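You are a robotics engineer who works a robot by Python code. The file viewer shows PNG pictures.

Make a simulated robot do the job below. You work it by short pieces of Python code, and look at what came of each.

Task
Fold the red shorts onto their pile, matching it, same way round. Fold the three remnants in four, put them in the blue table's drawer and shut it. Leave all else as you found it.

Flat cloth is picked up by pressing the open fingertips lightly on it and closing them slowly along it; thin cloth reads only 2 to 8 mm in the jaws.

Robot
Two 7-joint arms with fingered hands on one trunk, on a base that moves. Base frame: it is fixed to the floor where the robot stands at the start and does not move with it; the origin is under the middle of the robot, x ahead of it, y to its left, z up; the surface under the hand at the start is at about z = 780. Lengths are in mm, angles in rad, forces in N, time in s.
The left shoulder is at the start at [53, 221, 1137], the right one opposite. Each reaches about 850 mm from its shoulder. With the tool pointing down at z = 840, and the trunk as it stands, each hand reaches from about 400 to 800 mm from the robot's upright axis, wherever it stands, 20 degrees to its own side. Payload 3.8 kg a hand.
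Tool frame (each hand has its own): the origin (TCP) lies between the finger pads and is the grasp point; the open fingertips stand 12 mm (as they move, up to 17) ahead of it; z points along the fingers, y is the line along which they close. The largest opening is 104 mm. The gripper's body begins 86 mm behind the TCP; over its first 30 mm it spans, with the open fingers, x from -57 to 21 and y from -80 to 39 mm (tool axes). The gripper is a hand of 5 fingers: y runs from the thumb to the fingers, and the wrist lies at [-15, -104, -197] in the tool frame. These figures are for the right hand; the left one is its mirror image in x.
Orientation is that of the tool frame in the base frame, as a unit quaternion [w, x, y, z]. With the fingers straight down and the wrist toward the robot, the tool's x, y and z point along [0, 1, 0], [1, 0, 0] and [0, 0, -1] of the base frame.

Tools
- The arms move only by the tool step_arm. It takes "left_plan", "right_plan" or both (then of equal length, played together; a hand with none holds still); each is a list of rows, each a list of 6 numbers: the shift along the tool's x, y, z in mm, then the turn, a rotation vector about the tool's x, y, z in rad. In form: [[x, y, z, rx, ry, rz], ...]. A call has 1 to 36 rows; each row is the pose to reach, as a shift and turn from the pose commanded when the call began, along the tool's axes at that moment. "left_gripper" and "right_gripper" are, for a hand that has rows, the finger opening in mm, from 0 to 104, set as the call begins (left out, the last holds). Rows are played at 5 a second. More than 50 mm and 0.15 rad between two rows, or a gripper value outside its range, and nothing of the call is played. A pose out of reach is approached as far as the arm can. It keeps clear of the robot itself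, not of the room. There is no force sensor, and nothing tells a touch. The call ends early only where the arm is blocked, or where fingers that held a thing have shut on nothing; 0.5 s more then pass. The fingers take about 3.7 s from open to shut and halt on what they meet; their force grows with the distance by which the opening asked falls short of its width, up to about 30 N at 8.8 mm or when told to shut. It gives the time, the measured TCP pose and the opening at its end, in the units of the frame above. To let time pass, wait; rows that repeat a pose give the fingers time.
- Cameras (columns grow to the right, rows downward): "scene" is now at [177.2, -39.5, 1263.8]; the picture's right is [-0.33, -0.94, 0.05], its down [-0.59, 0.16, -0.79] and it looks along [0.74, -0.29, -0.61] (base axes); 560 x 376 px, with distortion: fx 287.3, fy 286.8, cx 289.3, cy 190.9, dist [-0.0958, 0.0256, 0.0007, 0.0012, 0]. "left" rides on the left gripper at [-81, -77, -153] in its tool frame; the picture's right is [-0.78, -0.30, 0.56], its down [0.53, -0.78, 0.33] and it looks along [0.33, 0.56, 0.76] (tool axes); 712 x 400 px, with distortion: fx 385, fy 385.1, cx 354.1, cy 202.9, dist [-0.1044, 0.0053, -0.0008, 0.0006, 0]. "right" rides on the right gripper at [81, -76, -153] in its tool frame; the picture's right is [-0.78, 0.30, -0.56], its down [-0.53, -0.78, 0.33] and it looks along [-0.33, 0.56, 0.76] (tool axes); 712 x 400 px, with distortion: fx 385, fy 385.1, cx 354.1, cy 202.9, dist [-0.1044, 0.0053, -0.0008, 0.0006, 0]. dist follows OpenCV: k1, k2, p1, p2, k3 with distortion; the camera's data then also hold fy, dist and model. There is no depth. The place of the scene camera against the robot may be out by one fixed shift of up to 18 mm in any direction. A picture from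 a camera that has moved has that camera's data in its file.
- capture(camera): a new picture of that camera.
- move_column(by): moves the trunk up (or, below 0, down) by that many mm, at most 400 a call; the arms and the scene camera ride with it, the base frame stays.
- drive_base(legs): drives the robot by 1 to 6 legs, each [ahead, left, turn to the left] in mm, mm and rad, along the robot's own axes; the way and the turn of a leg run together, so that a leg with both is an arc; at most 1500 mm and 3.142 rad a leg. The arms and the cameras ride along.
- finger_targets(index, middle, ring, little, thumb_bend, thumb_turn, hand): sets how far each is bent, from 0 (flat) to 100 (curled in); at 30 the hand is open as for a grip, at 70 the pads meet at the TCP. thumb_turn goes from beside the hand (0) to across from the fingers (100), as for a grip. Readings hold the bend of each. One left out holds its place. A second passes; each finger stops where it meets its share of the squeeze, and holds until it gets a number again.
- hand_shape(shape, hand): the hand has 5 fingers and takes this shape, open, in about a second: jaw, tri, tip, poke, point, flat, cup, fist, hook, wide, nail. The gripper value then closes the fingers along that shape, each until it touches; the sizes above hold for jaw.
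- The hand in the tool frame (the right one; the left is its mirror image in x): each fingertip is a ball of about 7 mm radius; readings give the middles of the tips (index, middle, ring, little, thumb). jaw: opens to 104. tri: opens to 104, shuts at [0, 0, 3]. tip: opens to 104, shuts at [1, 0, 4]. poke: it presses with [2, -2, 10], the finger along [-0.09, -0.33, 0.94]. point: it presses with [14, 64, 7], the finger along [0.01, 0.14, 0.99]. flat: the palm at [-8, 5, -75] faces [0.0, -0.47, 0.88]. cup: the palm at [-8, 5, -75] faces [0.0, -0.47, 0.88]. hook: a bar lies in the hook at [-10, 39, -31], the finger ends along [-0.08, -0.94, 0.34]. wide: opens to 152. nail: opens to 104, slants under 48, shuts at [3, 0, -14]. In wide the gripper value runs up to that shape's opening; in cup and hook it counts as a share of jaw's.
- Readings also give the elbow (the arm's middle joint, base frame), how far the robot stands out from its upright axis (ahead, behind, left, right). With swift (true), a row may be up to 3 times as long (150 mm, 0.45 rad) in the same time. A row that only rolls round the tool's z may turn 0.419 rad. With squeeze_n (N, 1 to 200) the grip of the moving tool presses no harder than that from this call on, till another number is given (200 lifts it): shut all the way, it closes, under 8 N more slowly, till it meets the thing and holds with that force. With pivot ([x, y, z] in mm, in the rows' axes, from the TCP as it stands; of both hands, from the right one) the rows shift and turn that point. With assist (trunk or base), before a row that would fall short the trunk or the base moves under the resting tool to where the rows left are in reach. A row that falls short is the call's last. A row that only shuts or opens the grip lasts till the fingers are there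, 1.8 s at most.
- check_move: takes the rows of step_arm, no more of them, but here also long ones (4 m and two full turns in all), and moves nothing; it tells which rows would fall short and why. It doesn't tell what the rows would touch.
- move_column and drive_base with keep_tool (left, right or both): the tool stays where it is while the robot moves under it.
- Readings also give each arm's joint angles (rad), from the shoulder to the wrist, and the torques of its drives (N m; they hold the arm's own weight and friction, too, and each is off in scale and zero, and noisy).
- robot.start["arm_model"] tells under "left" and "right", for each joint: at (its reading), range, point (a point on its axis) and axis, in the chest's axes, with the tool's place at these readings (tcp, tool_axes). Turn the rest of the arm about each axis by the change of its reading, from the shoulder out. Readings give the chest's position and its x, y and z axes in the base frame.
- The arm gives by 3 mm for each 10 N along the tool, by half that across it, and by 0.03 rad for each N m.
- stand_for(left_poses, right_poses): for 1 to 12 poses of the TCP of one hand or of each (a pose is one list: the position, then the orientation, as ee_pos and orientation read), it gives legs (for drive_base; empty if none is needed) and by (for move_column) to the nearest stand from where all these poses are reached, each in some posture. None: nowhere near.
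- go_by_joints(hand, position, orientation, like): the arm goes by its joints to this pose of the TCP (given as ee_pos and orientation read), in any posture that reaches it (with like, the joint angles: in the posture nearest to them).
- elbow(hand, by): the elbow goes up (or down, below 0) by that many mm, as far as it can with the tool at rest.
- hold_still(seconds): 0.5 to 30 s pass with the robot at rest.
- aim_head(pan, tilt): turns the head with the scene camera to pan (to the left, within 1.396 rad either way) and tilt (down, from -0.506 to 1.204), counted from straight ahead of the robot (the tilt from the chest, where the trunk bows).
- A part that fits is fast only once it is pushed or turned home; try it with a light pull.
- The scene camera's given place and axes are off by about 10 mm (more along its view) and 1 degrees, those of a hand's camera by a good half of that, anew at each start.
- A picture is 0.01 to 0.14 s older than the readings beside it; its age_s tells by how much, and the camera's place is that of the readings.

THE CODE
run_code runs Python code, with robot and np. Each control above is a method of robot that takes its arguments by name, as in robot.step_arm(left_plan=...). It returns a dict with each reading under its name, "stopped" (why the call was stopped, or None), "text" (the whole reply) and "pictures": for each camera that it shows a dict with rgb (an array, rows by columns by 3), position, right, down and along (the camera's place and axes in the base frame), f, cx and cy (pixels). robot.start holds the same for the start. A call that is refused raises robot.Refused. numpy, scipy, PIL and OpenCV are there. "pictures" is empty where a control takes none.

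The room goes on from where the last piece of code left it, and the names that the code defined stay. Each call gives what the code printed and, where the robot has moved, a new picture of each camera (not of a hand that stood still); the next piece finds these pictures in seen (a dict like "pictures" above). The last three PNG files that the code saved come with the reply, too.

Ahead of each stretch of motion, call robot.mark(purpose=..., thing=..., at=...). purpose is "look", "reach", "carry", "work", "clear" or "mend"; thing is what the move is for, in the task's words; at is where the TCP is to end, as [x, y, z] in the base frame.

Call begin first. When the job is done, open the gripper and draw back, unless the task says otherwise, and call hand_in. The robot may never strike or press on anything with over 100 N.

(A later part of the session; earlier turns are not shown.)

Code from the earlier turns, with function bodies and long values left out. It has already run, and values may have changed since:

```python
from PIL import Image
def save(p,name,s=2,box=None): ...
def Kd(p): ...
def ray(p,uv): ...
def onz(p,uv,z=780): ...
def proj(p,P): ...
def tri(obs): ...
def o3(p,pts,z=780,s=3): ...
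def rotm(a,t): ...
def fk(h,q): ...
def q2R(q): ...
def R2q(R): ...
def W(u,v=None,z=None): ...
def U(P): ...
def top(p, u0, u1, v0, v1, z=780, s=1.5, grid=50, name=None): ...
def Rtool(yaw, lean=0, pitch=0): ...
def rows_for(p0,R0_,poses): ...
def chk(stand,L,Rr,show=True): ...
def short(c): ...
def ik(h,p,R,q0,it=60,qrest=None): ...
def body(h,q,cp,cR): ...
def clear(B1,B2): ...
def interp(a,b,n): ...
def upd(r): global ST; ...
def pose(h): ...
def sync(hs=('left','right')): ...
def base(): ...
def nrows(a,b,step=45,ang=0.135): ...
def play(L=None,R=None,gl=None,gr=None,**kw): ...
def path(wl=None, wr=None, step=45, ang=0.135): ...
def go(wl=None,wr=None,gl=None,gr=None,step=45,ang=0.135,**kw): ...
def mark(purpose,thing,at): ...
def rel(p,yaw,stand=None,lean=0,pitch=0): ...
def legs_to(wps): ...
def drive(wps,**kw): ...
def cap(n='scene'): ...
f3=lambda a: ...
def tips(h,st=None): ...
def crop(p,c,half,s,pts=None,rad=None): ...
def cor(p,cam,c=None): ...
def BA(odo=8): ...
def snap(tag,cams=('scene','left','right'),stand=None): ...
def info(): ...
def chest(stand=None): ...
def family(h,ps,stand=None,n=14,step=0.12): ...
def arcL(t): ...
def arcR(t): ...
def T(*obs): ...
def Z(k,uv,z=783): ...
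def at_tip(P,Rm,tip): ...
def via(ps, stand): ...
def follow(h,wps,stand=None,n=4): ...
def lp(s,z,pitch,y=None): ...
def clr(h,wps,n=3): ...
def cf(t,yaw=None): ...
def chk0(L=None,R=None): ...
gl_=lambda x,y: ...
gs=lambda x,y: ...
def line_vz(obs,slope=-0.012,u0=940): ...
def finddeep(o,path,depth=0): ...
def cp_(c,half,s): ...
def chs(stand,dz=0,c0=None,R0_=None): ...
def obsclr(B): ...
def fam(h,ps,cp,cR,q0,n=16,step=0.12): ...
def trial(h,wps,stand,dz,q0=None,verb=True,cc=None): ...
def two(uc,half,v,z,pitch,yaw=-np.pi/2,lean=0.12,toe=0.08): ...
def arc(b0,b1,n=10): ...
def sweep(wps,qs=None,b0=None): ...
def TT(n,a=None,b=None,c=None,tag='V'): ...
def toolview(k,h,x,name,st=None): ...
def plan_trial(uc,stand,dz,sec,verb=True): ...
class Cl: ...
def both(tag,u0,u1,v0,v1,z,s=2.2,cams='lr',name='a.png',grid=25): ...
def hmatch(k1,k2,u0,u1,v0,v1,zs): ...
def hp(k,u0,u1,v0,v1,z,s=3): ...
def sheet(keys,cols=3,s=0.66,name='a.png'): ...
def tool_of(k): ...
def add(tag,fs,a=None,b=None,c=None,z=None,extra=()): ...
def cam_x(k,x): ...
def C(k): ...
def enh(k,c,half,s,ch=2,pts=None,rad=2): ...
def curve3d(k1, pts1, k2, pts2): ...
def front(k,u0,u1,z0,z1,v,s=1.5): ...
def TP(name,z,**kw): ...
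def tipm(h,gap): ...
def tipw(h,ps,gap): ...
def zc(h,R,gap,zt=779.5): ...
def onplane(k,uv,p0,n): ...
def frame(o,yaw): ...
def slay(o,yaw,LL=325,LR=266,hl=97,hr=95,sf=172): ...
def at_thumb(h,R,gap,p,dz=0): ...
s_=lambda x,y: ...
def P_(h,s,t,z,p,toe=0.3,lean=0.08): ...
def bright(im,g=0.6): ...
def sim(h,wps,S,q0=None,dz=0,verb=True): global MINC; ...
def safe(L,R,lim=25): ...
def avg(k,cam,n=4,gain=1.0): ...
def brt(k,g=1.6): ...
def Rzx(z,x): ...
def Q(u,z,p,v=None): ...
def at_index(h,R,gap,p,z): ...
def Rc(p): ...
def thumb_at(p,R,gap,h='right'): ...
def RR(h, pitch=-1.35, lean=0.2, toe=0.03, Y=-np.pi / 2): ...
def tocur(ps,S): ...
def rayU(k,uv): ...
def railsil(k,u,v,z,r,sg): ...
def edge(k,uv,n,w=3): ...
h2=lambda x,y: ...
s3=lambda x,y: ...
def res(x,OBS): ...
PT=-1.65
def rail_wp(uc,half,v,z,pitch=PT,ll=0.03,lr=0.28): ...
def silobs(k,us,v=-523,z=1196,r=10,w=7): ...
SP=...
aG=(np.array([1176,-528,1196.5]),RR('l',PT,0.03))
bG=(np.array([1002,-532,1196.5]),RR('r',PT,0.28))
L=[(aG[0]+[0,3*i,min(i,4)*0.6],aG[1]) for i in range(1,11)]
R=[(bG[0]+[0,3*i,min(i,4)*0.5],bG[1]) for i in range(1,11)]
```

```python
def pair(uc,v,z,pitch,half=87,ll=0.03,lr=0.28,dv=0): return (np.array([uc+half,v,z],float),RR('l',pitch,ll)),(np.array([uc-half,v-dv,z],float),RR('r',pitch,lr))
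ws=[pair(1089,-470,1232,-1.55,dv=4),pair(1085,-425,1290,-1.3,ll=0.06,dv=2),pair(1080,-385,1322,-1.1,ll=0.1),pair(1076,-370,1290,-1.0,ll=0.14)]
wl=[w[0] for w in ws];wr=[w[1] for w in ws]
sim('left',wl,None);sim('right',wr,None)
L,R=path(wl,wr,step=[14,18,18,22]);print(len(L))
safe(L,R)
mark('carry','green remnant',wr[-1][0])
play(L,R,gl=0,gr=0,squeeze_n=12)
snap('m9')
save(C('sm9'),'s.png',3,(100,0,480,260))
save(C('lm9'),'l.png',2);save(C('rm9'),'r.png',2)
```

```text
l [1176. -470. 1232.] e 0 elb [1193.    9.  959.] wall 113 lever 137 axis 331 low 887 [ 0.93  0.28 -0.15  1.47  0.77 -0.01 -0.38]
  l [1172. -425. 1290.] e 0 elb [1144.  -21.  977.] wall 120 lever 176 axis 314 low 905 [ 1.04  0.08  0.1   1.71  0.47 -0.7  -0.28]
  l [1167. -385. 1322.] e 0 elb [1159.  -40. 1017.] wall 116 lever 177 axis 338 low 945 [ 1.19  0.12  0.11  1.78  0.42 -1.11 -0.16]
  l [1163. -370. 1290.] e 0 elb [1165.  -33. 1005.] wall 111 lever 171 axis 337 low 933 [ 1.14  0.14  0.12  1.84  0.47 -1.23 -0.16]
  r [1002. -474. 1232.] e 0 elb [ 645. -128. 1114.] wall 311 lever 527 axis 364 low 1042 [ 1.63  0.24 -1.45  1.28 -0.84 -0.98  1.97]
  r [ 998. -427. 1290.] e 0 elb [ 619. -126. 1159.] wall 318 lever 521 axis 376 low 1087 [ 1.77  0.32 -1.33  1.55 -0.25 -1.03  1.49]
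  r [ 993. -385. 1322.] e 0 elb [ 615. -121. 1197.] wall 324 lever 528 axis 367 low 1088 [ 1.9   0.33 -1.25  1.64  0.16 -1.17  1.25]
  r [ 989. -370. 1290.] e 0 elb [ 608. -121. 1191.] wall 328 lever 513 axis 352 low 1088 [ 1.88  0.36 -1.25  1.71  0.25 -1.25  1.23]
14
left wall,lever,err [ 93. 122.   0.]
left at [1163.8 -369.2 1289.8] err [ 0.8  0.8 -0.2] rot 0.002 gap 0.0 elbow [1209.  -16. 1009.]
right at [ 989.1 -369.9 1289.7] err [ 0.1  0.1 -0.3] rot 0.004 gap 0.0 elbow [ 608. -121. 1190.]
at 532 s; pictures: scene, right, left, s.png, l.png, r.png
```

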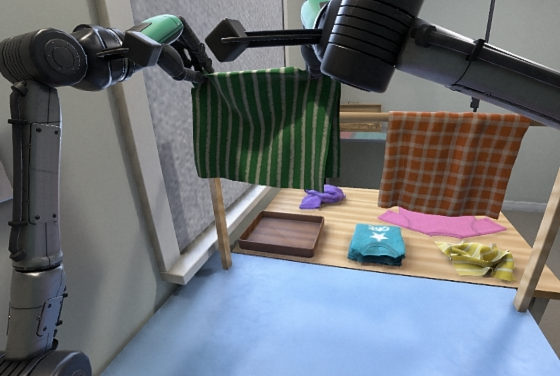

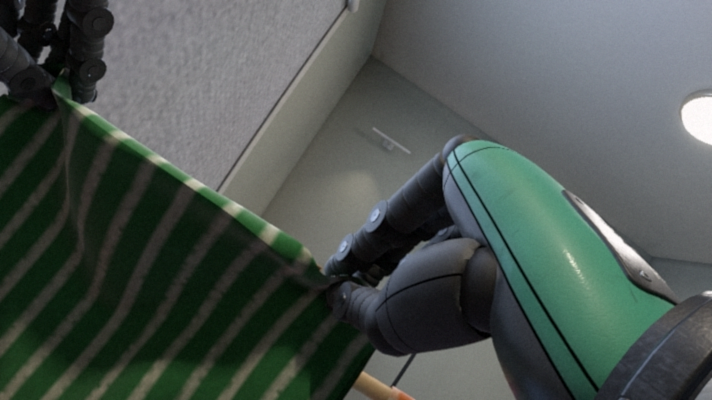

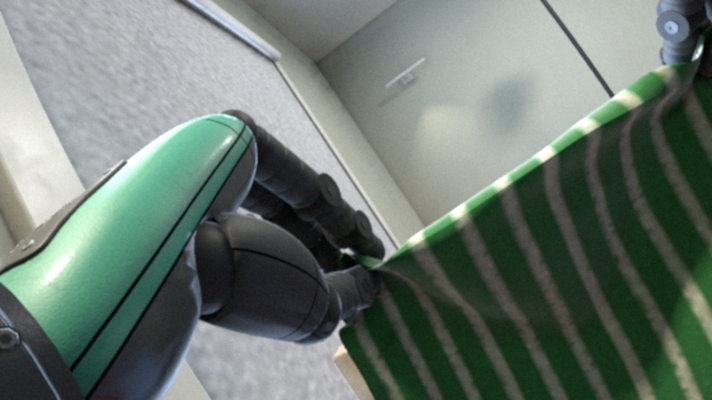

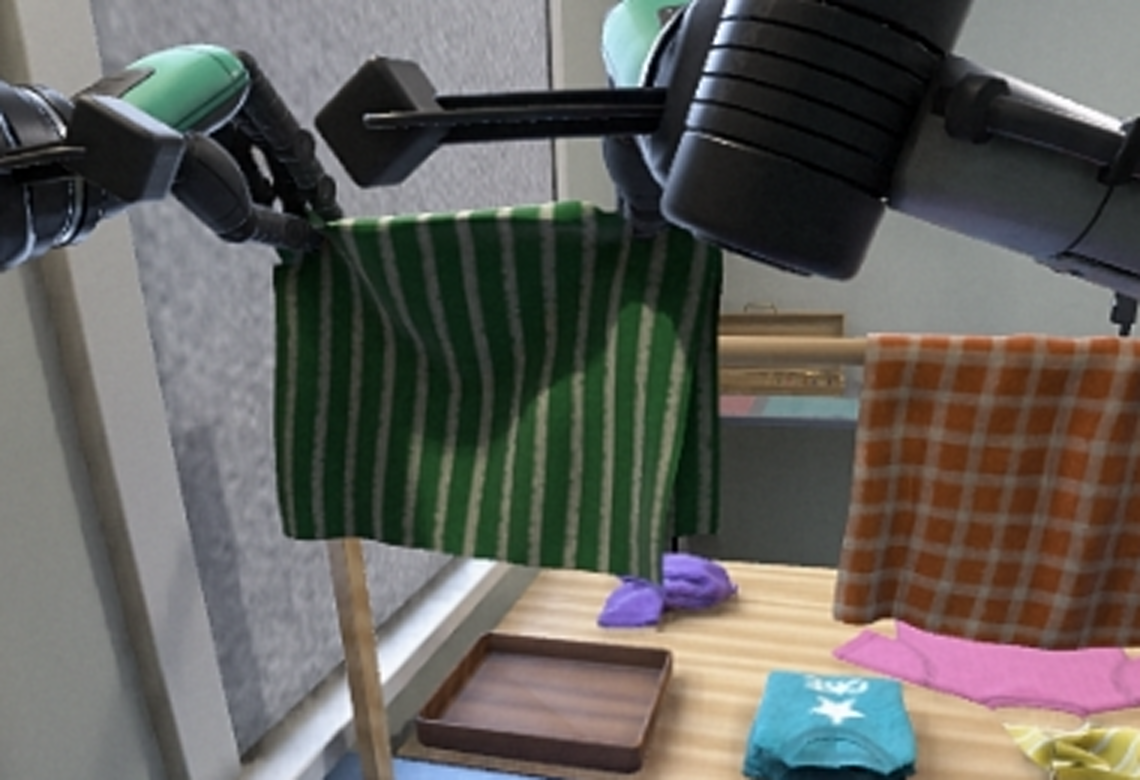

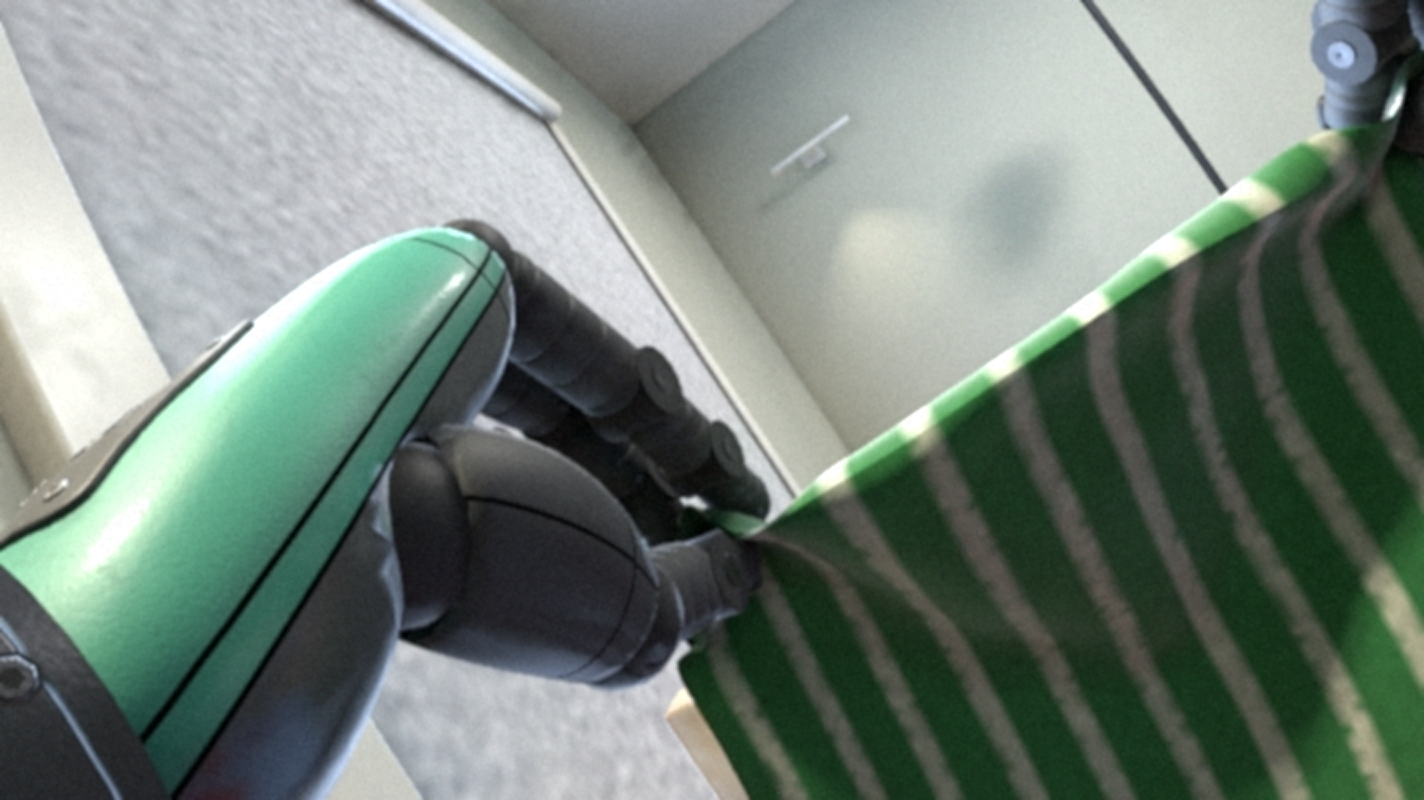

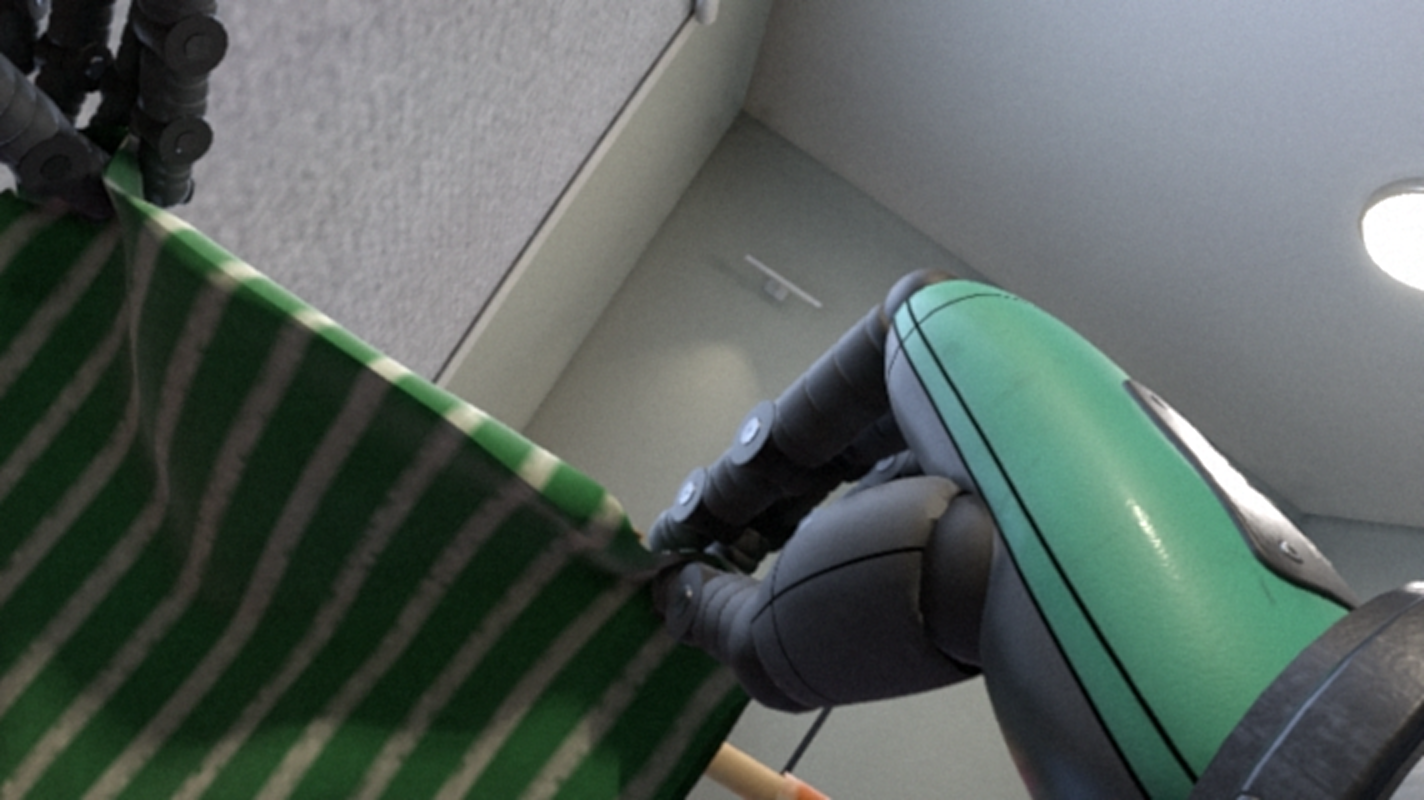

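```python
s3=lambda x,y:(100+(x+.5)/3-.5,(y+.5)/3-.5)
for nm,uv in [('front R',s3(661,582)),('front mid',s3(470,557)),('front L',s3(285,538)),('back R',s3(718,532)),('top R',s3(720,250)),('top L',s3(276,266))]:
    print(nm,[onplane('sm9',uv,(0,v,0),np.array([0,1.,0])).ravel() for v in (-355,-375,-395)])
Image.fromarray(enh('sm9',(265,130),(95,80),7)).save('c.png')
```

```text
front R [array([ 978.2, -355. , 1099.4]), array([ 981.4, -375. , 1090.6]), array([ 984.6, -395. , 1081.8])]
front mid [array([1085.3, -355. , 1106.3]), array([1093.7, -375. , 1097.8]), array([1102. , -395. , 1089.4])]
front L [array([1203. , -355. , 1110.5]), array([1217. , -375. , 1102.3]), array([1231.1, -395. , 1094. ])]
back R [array([ 949.2, -355. , 1129.4]), array([ 951., -375., 1122.]), array([ 952.8, -395. , 1114.7])]
top R [array([ 951.8, -355. , 1265.6]), array([ 953.7, -375. , 1264.9]), array([ 955.7, -395. , 1264.1])]
top L [array([1182. , -355. , 1264.8]), array([1195., -375., 1264.]), array([1208. , -395. , 1263.2])]
at 532 s; pictures: c.png
```

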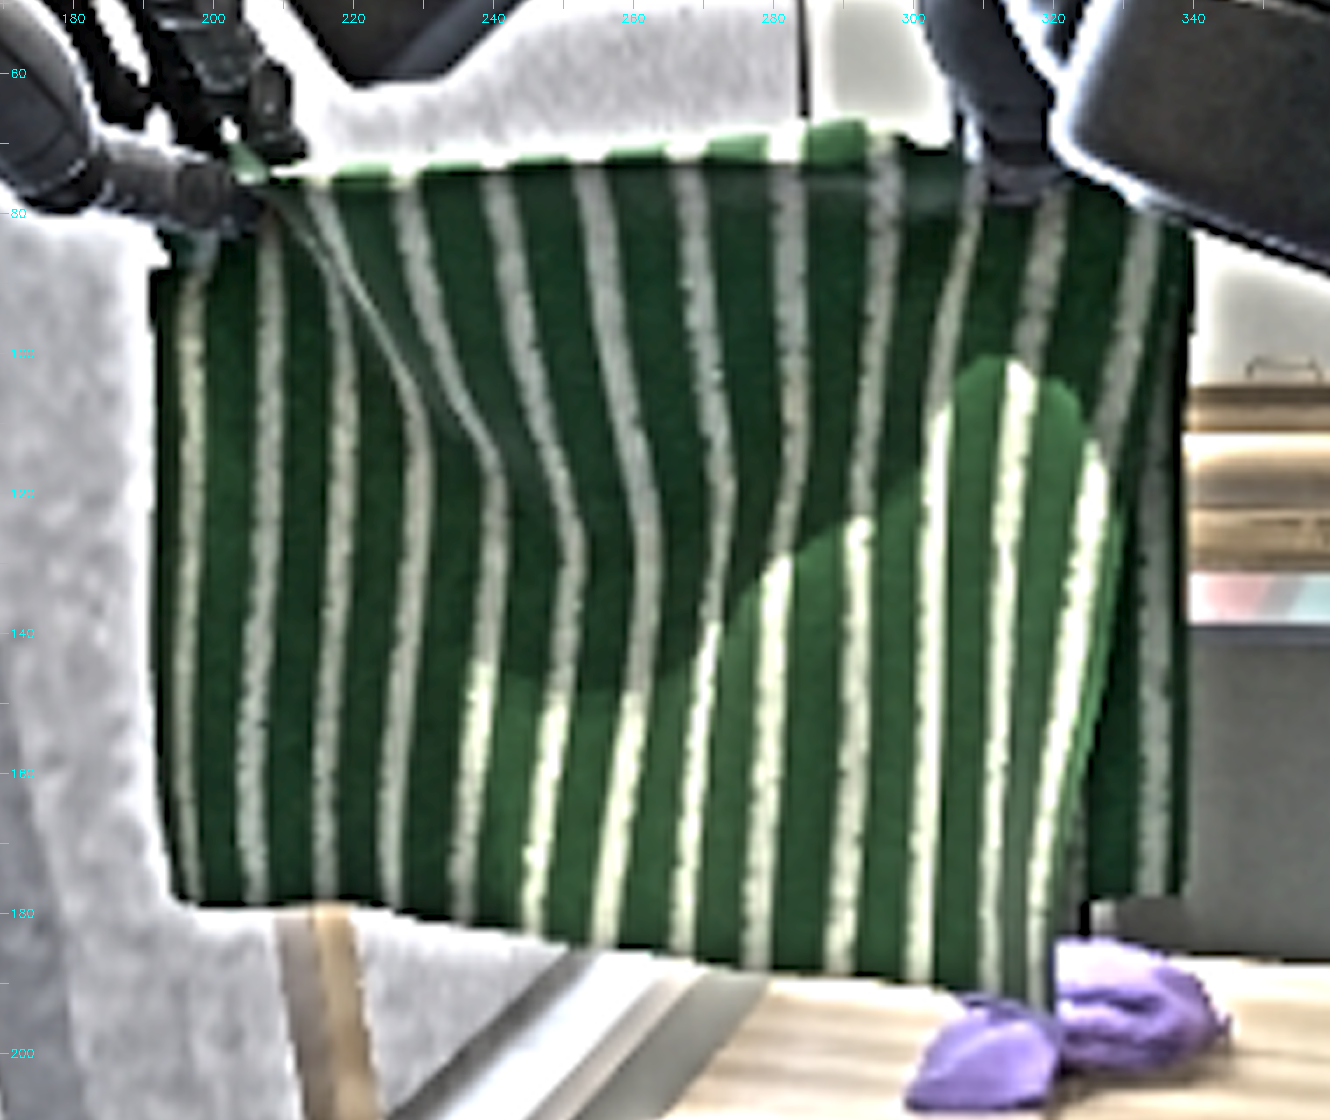

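```python
UC=1062
ws=[pair(1068,-400,1130,-0.9,ll=0.16),pair(UC,-462,1000,-0.8,ll=0.16),pair(UC,-455,975,-0.8,ll=0.16),pair(UC,-365,885,-0.62,ll=0.16),pair(UC,-275,812,-0.45,ll=0.16),pair(UC,-245,805,-0.4,ll=0.16)]
wl=[w[0] for w in ws];wr=[w[1] for w in ws]
sim('left',wl,None);sim('right',wr,None)
L,R=path(wl,wr,step=[34,30,14,20,20,12]);print(len(L))
safe(L,R)
mark('work','green remnant',wr[-1][0])
play(L,R)
upd(robot.aim_head(pan=0.1,tilt=0.5))
snap('n0')
ims=[top(brt(k+'n0',1.3),900,1230,-500,-190,z=783,s=1.9,grid=20) for k in 'slr']
Image.fromarray(np.hstack(ims)).save('a.png')
Image.fromarray(enh('sn0',(260,215),(100,80),6)).save('c.png')
```

```text
l [1155. -400. 1130.] e 0 elb [1195.   40.  931.] wall 111 lever 125 axis 316 low 859 [ 0.79  0.29  0.    1.85  0.57 -0.94 -0.12]
  l [1149. -462. 1000.] e 0 elb [1179.   44.  920.] wall 122 lever 138 axis 301 low 848 [ 0.75  0.25 -0.09  1.53  0.6  -0.68 -0.27]
  l [1149. -455.  975.] e 0 elb [1179.   57.  910.] wall 122 lever 136 axis 293 low 838 [ 0.69  0.25 -0.09  1.54  0.62 -0.64 -0.29]
  l [1149. -365.  885.] e 0 elb [1184.  139.  872.] wall 122 lever 130 axis 263 low 800 [ 0.37  0.3  -0.04  1.81  0.56 -0.76 -0.22]
  l [1149. -275.  812.] e 0 elb [1186.  219.  861.] wall 120 lever 134 axis 248 low 789 [ 0.08  0.33  0.01  2.    0.53 -0.83 -0.19]
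  l [1149. -245.  805.] e 0 elb [1187.  242.  863.] wall 119 lever 132 axis 248 low 791 [-0.    0.35  0.04  2.08  0.53 -0.88 -0.17]
  r [ 981. -400. 1130.] e 0 elb [ 589. -121. 1120.] wall 335 lever 479 axis 384 low 1048 [ 1.64  0.43 -1.39  1.76  0.05 -1.17  1.39]
  r [ 975. -462. 1000.] e 0 elb [ 605. -118. 1075.] wall 340 lever 512 axis 377 low 988 [ 1.48  0.37 -1.48  1.47 -0.08 -0.93  1.5 ]
  r [ 975. -455.  975.] e 0 elb [ 604. -115. 1062.] wall 340 lever 505 axis 375 low 963 [ 1.44  0.38 -1.49  1.48 -0.14 -0.94  1.54]
  r [ 975. -365.  885.] e 0 elb [ 588. -101. 1030.] wall 336 lever 445 axis 366 low 886 [ 1.32  0.42 -1.56  1.7  -0.1  -1.13  1.54]
  r [ 975. -275.  812.] e 0 elb [ 587.  -86. 1000.] wall 332 lever 398 axis 298 low 813 [ 1.21  0.42 -1.63  1.84 -0.07 -1.28  1.56]
  r [ 975. -245.  805.] e 0 elb [587. -83. 995.] wall 330 lever 381 axis 275 low 806 [ 1.19  0.42 -1.64  1.9  -0.04 -1.35  1.56]
28
left wall,lever,err [100. 125.   0.]
left at [1150.6 -244.5  805.4] err [1.6 0.5 0.4] rot 0.002 gap 0.0 elbow [1189.  242.  863.]
right at [ 975.4 -245.4  804.6] err [ 0.4 -0.4 -0.4] rot 0.005 gap 0.0 elbow [588. -85. 996.]
at 540 s; pictures: scene, right, left, a.png, c.png
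```

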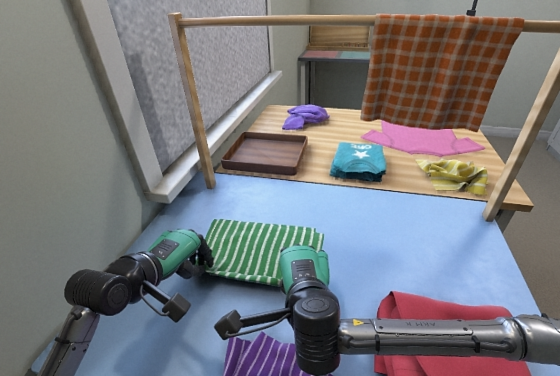

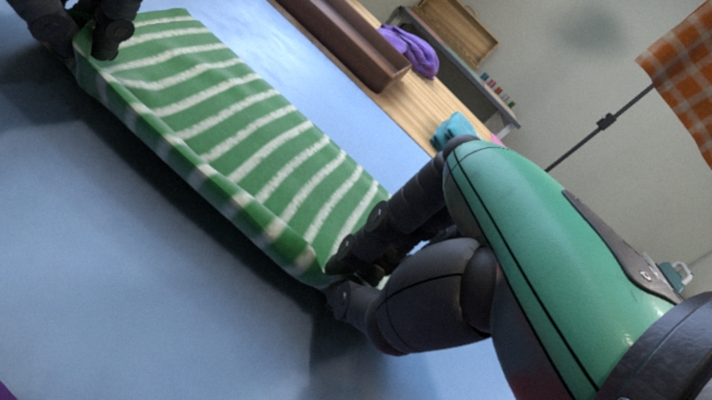

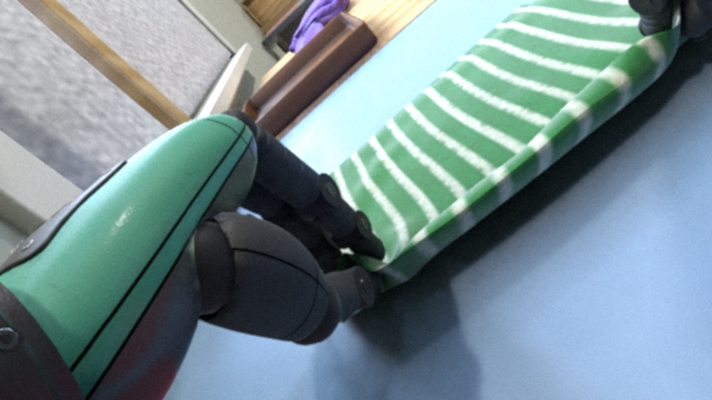

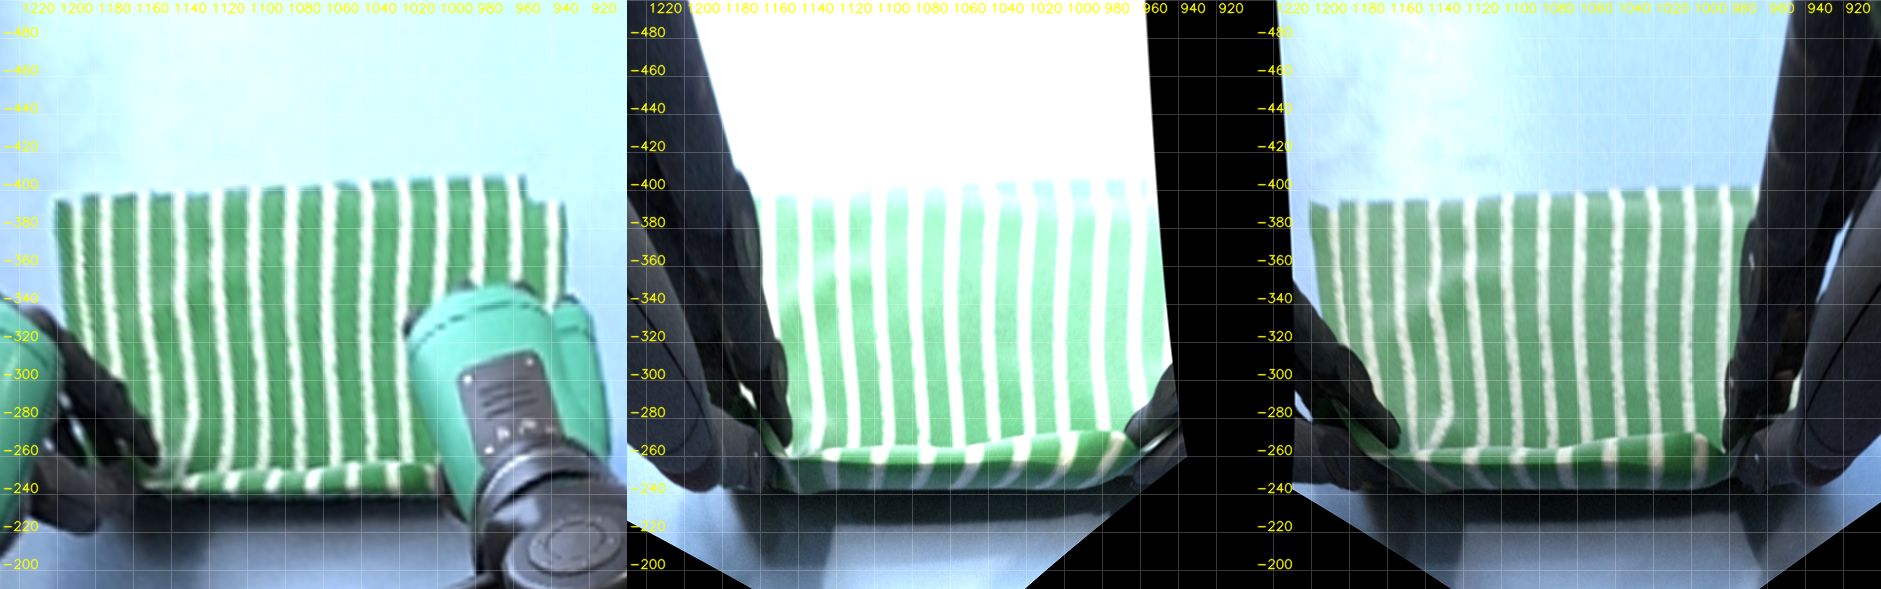

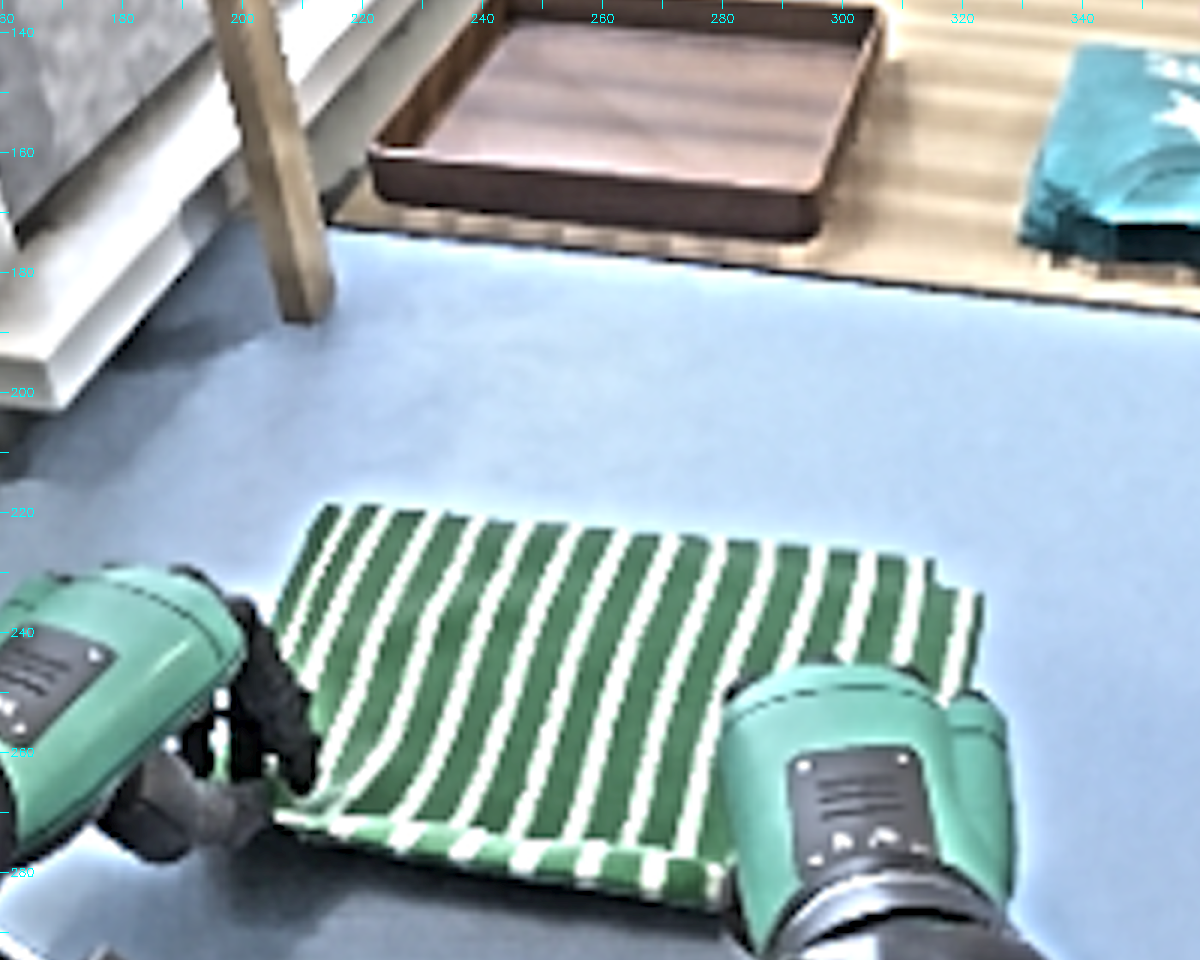

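```python
ws=[pair(UC,v,z,p,ll=0.16) for v,z,p in [(-241,803,-0.36),(-237,803,-0.32),(-232,802,-0.28),(-227,801,-0.24),(-221,801,-0.2),(-215,803,-0.16),(-211,815,-0.14),(-213,840,-0.14),(-222,875,-0.14)]]
L=[w[0] for w in ws];R=[w[1] for w in ws]
safe(L,R)
mark('clear','green remnant',R[-1][0])
play(L,R,gl=30,gr=30)
snap('n1')
ims=[top(brt(k+'n1',1.15),900,1230,-450,-150,z=783,s=1.9,grid=20) for k in 'slr']
Image.fromarray(np.hstack(ims)).save('a.png')
```

```text
left wall,lever,err [ 91. 103.   0.]
left at [1150.1 -221.7  875.1] err [1.1 0.3 0.1] rot 0.003 gap 30.1 elbow [1214.  179.  876.]
right at [ 974.4 -223.   874.1] err [-0.6 -1.  -0.9] rot 0.003 gap 29.8 elbow [ 596. -104. 1032.]
at 543 s; pictures: scene, right, left, a.png
```

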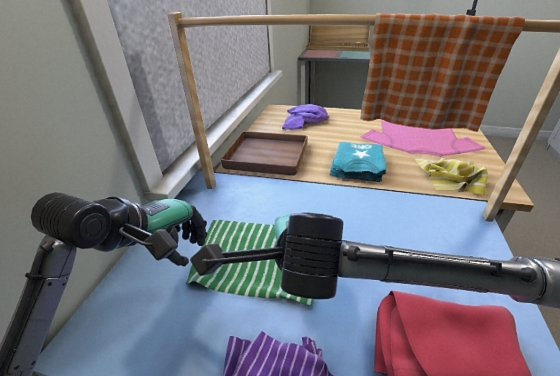

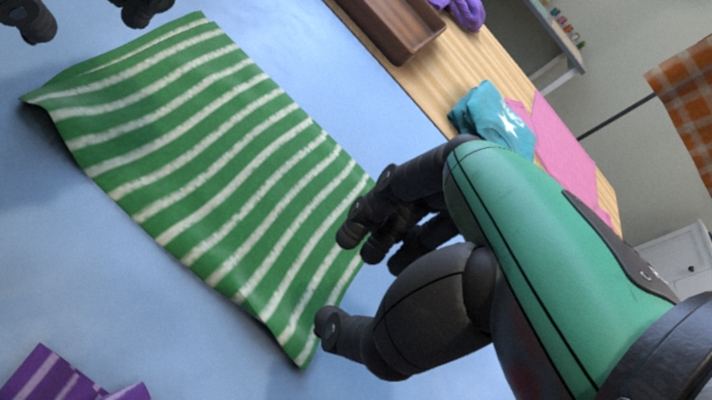

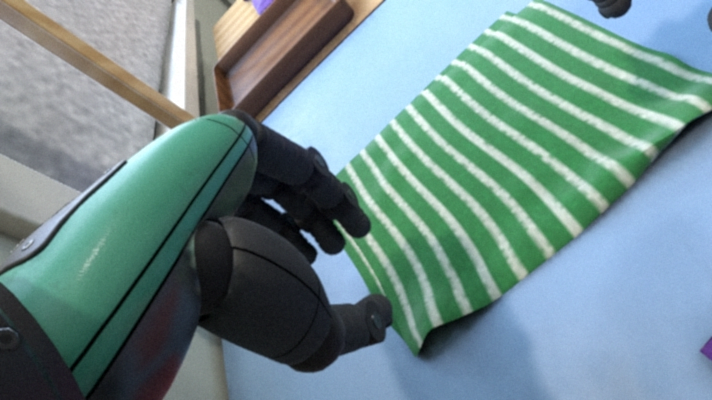

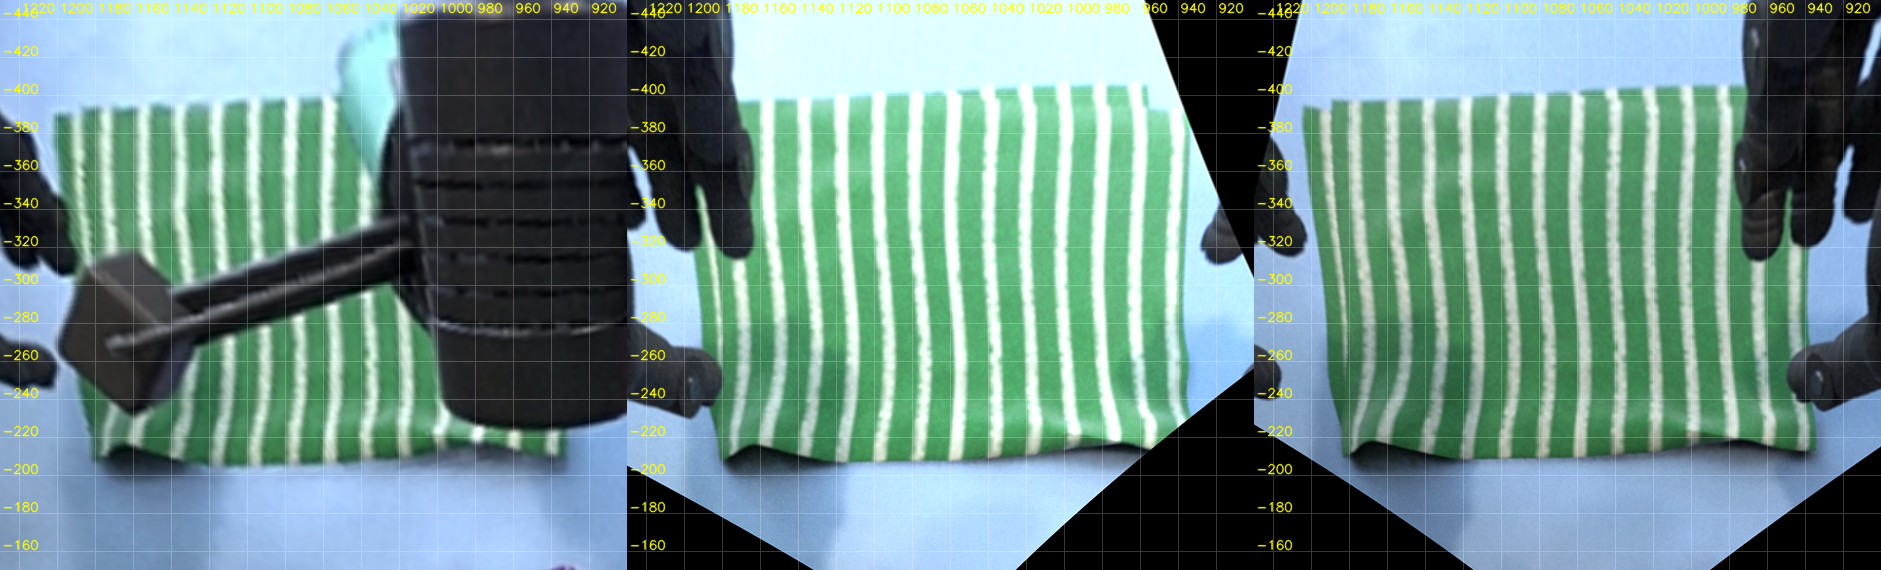

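```python
def PP(uc,v,z,pitch,half=70,Y=-np.pi/2,toe=(0.1,0.18),lean=(0.16,0.2)):
    n=np.array([-np.sin(Y),np.cos(Y),0]);c=np.array([uc,v,z],float)
    return (c+half*n,Rtool(Y-toe[0],-lean[0],pitch)),(c-half*n,Rtool(Y+toe[1],lean[1],pitch))
for S in [(905,495,-1.45),(880,495,-1.35)]:
    print(S)
    ws=[PP(960,10,800,-0.7,62),PP(960,30,900,-0.4,62),PP(800,120,700,-0.3,62),PP(960,-265,790,-0.03),PP(960,-140,790,-0.03),PP(1175,-145,790,-0.03,Y=-1.45),PP(1150,-100,920,-0.3),PP(1090,20,800,-0.3),PP(1090,120,700,-0.3)]
    sim('left',[w[0] for w in ws],S);sim('right',[w[1] for w in ws],S)
print('spin by left, CW');sim('left',[((1064,-303,790),Rtool(-0.85,0,0)),((1130,-240,790),Rtool(-1.6,0,0)),((1175,-145,790),Rtool(-2.3,0,0))],None)
print('spin by left, CCW');sim('left',[((1064,-303,790),Rtool(-1.7,0,0)),((1130,-240,790),Rtool(-0.8,0,0)),((1175,-145,790),Rtool(0,0,0))],None)
```

```text
(905, 495, -1.45)
  l [1022.   10.  800.] e 0 elb [1108.  539.  854.] wall 198 lever 232 axis 136 low 782 [-0.21 -0.01 -0.26  2.08 -0.02 -0.39  0.09]
  l [1022.   30.  900.] e 0 elb [1096.  466.  846.] wall 201 lever 197 axis 121 low 774 [ 0.04 -0.08 -0.28  2.37 -0.02 -1.23  0.08]
  l [862. 120. 700.] e 0 elb [1030.  581.  886.] wall 201 lever 249 axis 51 low 696 [-0.4  -0.23 -0.58  1.93 -0.61 -0.6   0.37]
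  l [1030. -265.  790.] e 19 elb [1108.  184. 1058.] wall 198 lever 154 axis 300 low 786 [ 1.34 -0.18 -0.02  0.23  0.17 -0.72 -0.08]
  l [1030. -140.  790.] e 0 elb [1103.  286.  907.] wall 201 lever 178 axis 216 low 781 [ 0.7  -0.15 -0.13  1.32  0.11 -1.21 -0.  ]
  l [1244. -137.  790.] e 0 elb [1193.  284.  917.] wall 32 lever 75 axis 285 low 781 [ 0.76  0.14  0.13  1.23  0.35 -1.23 -0.23]
  l [1220. -100.  920.] e 0 elb [1187.  315.  893.] wall 45 lever 49 axis 263 low 821 [ 0.62  0.12  0.19  1.75  0.47 -1.38 -0.23]
  l [1160.   20.  800.] e 0 elb [1127.  471.  844.] wall 105 lever 70 axis 152 low 772 [ 0.03 -0.01  0.17  2.12  0.45 -1.15 -0.3 ]
  l [1160.  120.  700.] e 0 elb [1114.  586.  870.] wall 104 lever 135 axis 156 low 696 [-0.37 -0.02  0.21  2.13  0.68 -0.81 -0.56]
  r [898.  10. 800.] e 0 elb [520. 225. 988.] wall 413 lever 384 axis 239 low 795 [ 1.01  0.8  -1.73  2.11 -0.64 -1.31  2.01]
  r [898.  30. 900.] e 0 elb [ 496.  209. 1050.] wall 417 lever 369 axis 255 low 897 [ 1.26  0.92 -1.52  2.41  0.1  -1.34  1.68]
  r [738. 120. 700.] e 0 elb [ 418.  326. 1062.] wall 577 lever 554 axis 250 low 696 [ 0.85  1.35 -1.82  2.25 -0.68 -0.86  2.16]
  r [ 890. -265.  790.] e 0 elb [ 699.  128. 1067.] wall 423 lever 497 axis 349 low 780 [ 1.49  0.18 -1.69  0.53  1.53 -0.59  0.41]
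  r [ 890. -140.  790.] e 0 elb [ 577.  143. 1106.] wall 423 lever 429 axis 409 low 780 [ 1.64  0.6  -1.92  1.48  0.9  -0.66  1.31]
  r [1106. -153.  790.] e 0 elb [ 784.  143. 1073.] wall 219 lever 271 axis 300 low 780 [ 1.52 -0.12 -1.83  0.69  1.19 -0.66  0.98]
  r [1080. -100.  920.] e 0 elb [ 698.  120. 1162.] wall 235 lever 228 axis 356 low 916 [ 1.83  0.18 -1.89  1.53  0.67 -1.03  1.8 ]
  r [1020.   20.  800.] e 0 elb [ 659.  122. 1106.] wall 295 lever 255 axis 272 low 796 [ 1.66  0.31 -2.08  1.93  0.27 -1.26  2.17]
  r [1020.  120.  700.] e 0 elb [ 699.  141. 1027.] wall 295 lever 293 axis 173 low 696 [ 1.4   0.16 -2.23  1.89  0.04 -1.46  2.37]
(880, 495, -1.35)
  l [1022.   10.  800.] e 0 elb [1096.  540.  849.] wall 210 lever 232 axis 149 low 777 [-0.12  0.04 -0.3   2.03  0.11 -0.41  0.01]
  l [1022.   30.  900.] e 0 elb [1086.  466.  846.] wall 220 lever 197 axis 136 low 774 [ 0.11 -0.05 -0.3   2.3   0.08 -1.24  0.05]
  l [862. 120. 700.] e 0 elb [1015.  587.  876.] wall 224 lever 278 axis 65 low 696 [-0.35 -0.17 -0.61  1.93 -0.48 -0.63  0.28]
  l [1030. -265.  790.] e 35 elb [1095.  208. 1052.] wall 211 lever 166 axis 287 low 791 [ 1.31 -0.24 -0.06  0.27  0.19 -0.73 -0.12]
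  l [1030. -140.  790.] e 0 elb [1085.  290.  922.] wall 221 lever 189 axis 218 low 781 [ 0.77 -0.2  -0.14  1.19  0.13 -1.17 -0.07]
  l [1244. -137.  790.] e 0 elb [1178.  283.  941.] wall 32 lever 76 axis 294 low 781 [ 0.88  0.08  0.09  1.04  0.35 -1.18 -0.3 ]
  l [1220. -100.  920.] e 0 elb [1167.  317.  908.] wall 45 lever 55 axis 266 low 836 [ 0.72  0.07  0.15  1.62  0.47 -1.36 -0.3 ]
  l [1160.   20.  800.] e 0 elb [1104.  464.  845.] wall 105 lever 70 axis 154 low 773 [ 0.13 -0.03  0.14  2.02  0.48 -1.18 -0.38]
  l [1160.  120.  700.] e 0 elb [1083.  575.  858.] wall 104 lever 135 axis 146 low 696 [-0.26 -0.02  0.2   2.05  0.71 -0.9  -0.64]
  r [898.  10. 800.] e 0 elb [521. 189. 990.] wall 413 lever 384 axis 233 low 795 [ 1.01  0.81 -1.75  2.13 -0.62 -1.42  2.03]
  r [898.  30. 900.] e 0 elb [ 496.  174. 1049.] wall 417 lever 369 axis 249 low 897 [ 1.24  0.94 -1.51  2.44  0.08 -1.43  1.73]
  r [738. 120. 700.] e 0 elb [ 411.  282. 1062.] wall 577 lever 554 axis 238 low 696 [ 0.83  1.35 -1.87  2.29 -0.7  -1.    2.21]
  r [ 890. -265.  790.] e 0 elb [ 658.  106. 1073.] wall 423 lever 498 axis 376 low 780 [ 1.5   0.36 -1.71  0.76  1.35 -0.6   0.66]
  r [ 890. -140.  790.] e 0 elb [ 559.  124. 1096.] wall 423 lever 429 axis 419 low 780 [ 1.58  0.71 -1.84  1.56  0.82 -0.74  1.37]
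  r [1106. -153.  790.] e 0 elb [ 766.  121. 1071.] wall 219 lever 271 axis 319 low 780 [ 1.51 -0.01 -1.77  0.78  1.06 -0.71  1.09]
  r [1080. -100.  920.] e 0 elb [ 689.   98. 1143.] wall 235 lever 228 axis 368 low 916 [ 1.76  0.26 -1.81  1.55  0.62 -1.12  1.78]
  r [1020.   20.  800.] e 0 elb [ 653.  103. 1086.] wall 295 lever 255 axis 276 low 796 [ 1.58  0.38 -2.01  1.94  0.25 -1.34  2.14]
  r [1020.  120.  700.] e 0 elb [ 694.  128. 1011.] wall 295 lever 293 axis 179 low 696 [ 1.33  0.21 -2.16  1.88  0.02 -1.51  2.33]
spin by left, CW
  l [1064. -303.  790.] e 0 elb [1087.   85.  876.] wall 219 lever 192 axis 201 low 783 [ 0.52 -0.03 -0.36  1.65 -0.41 -1.61  0.87]
  l [1130. -240.  790.] e 0 elb [1192.  168.  867.] wall 114 lever 126 axis 263 low 783 [ 0.27  0.35 -0.15  1.99  0.31 -1.39  0.14]
  l [1175. -145.  790.] e 0 elb [1268.  242.  906.] wall 38 lever 47 axis 329 low 783 [ 0.01  0.65  0.12  2.06  1.07 -1.36 -0.61]
spin by left, CCW
  l [1064. -303.  790.] e 0 elb [1159.  102.  877.] wall 147 lever 151 axis 255 low 783 [ 0.5   0.22 -0.31  1.74  0.26 -1.35  0.11]
  l [1130. -240.  790.] e 0 elb [1120.  143.  856.] wall 176 lever 176 axis 202 low 783 [ 0.32  0.1  -0.25  1.93 -0.36 -1.65  0.81]
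  l [1175. -145.  790.] e 0 elb [1056.  169.  850.] wall 136 lever 203 axis 133 low 778 [ 0.2  -0.12 -0.12  2.03 -0.83 -1.94  1.2 ]
at 543 s; pictures: none, as the robot has not moved
```

```python
SO=(845,246,-1.58)
Rl0=Rtool(-0.6,0,-0.012);pc=np.array([1066,-303,789.5])
prO=tocur(((668,-390,1192),RR('r',-1.4,0.2)),SO);print(prO[0])
wl=[((1135,-245,880),Rtool(-1.45,0,-0.1)),((1075,-298,845),Rtool(-0.7,0,-0.02)),(pc+[0,0,18],Rl0),(pc,Rl0)]
wr=[((880,-270,950),RR('r',-0.5,0.25)),((775,-370,1150),RR('r',-1.25,0.2)),prO,prO]
L,R=path(wl,wr,step=[45,45,40,7]);print(len(L))
sim('left',wl,None);safe(L,R)
mark('reach','green remnant',pc)
play(L,R,gl=100,gr=38)
info()
snap('n2',('scene','left'))
Image.fromarray(enh('sn2',(260,255),(100,80),6)).save('c.png')
```

```text
[ 773.77 -406.44 1192.  ]
14
  l [1135. -245.  880.] e 0 elb [1189.  141.  873.] wall 117 lever 125 axis 267 low 801 [ 0.37  0.33 -0.13  2.15  0.21 -1.57  0.28]
  l [1075. -298.  845.] e 0 elb [1092.   62.  889.] wall 214 lever 190 axis 220 low 817 [ 0.62 -0.02 -0.39  1.7  -0.45 -1.81  0.95]
  l [1066. -303.  808.] e 0 elb [1080.   64.  888.] wall 226 lever 196 axis 209 low 801 [ 0.6  -0.06 -0.4   1.58 -0.51 -1.76  1.08]
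  l [1066. -303.  790.] e 0 elb [1080.   69.  885.] wall 226 lever 196 axis 206 low 783 [ 0.58 -0.05 -0.4   1.55 -0.51 -1.72  1.11]
left wall,lever,err [100. 111.   0.]
left at [1066.6 -302.9  789.8] err [0.6 0.1 0.3] rot 0.002 gap 96.0 elbow [1114.   59.  894.]
right at [ 773.8 -406.5 1192.1] err [-0.  -0.   0.1] rot 0.003 gap 37.0 elbow [ 424.  -19. 1097.]
left tq [12.08, -1.46, 2.31, 5.29, -0.71, 0.18, 0.05] bend [31.0, 31.0, 32.0, 32.0, 35.0, 98.0] tipz [779.6 779.7 783.3 802.9 780. ]
right tq [12.81, 2.23, 7.97, 1.42, -0.66, -0.27, -0.03] bend [55.0, 55.0, 56.0, 56.0, 55.0, 100.0] tipz [1209.5 1210.  1211.1 1214.6 1157.5]
at 547 s; pictures: scene, right, left, c.png
```

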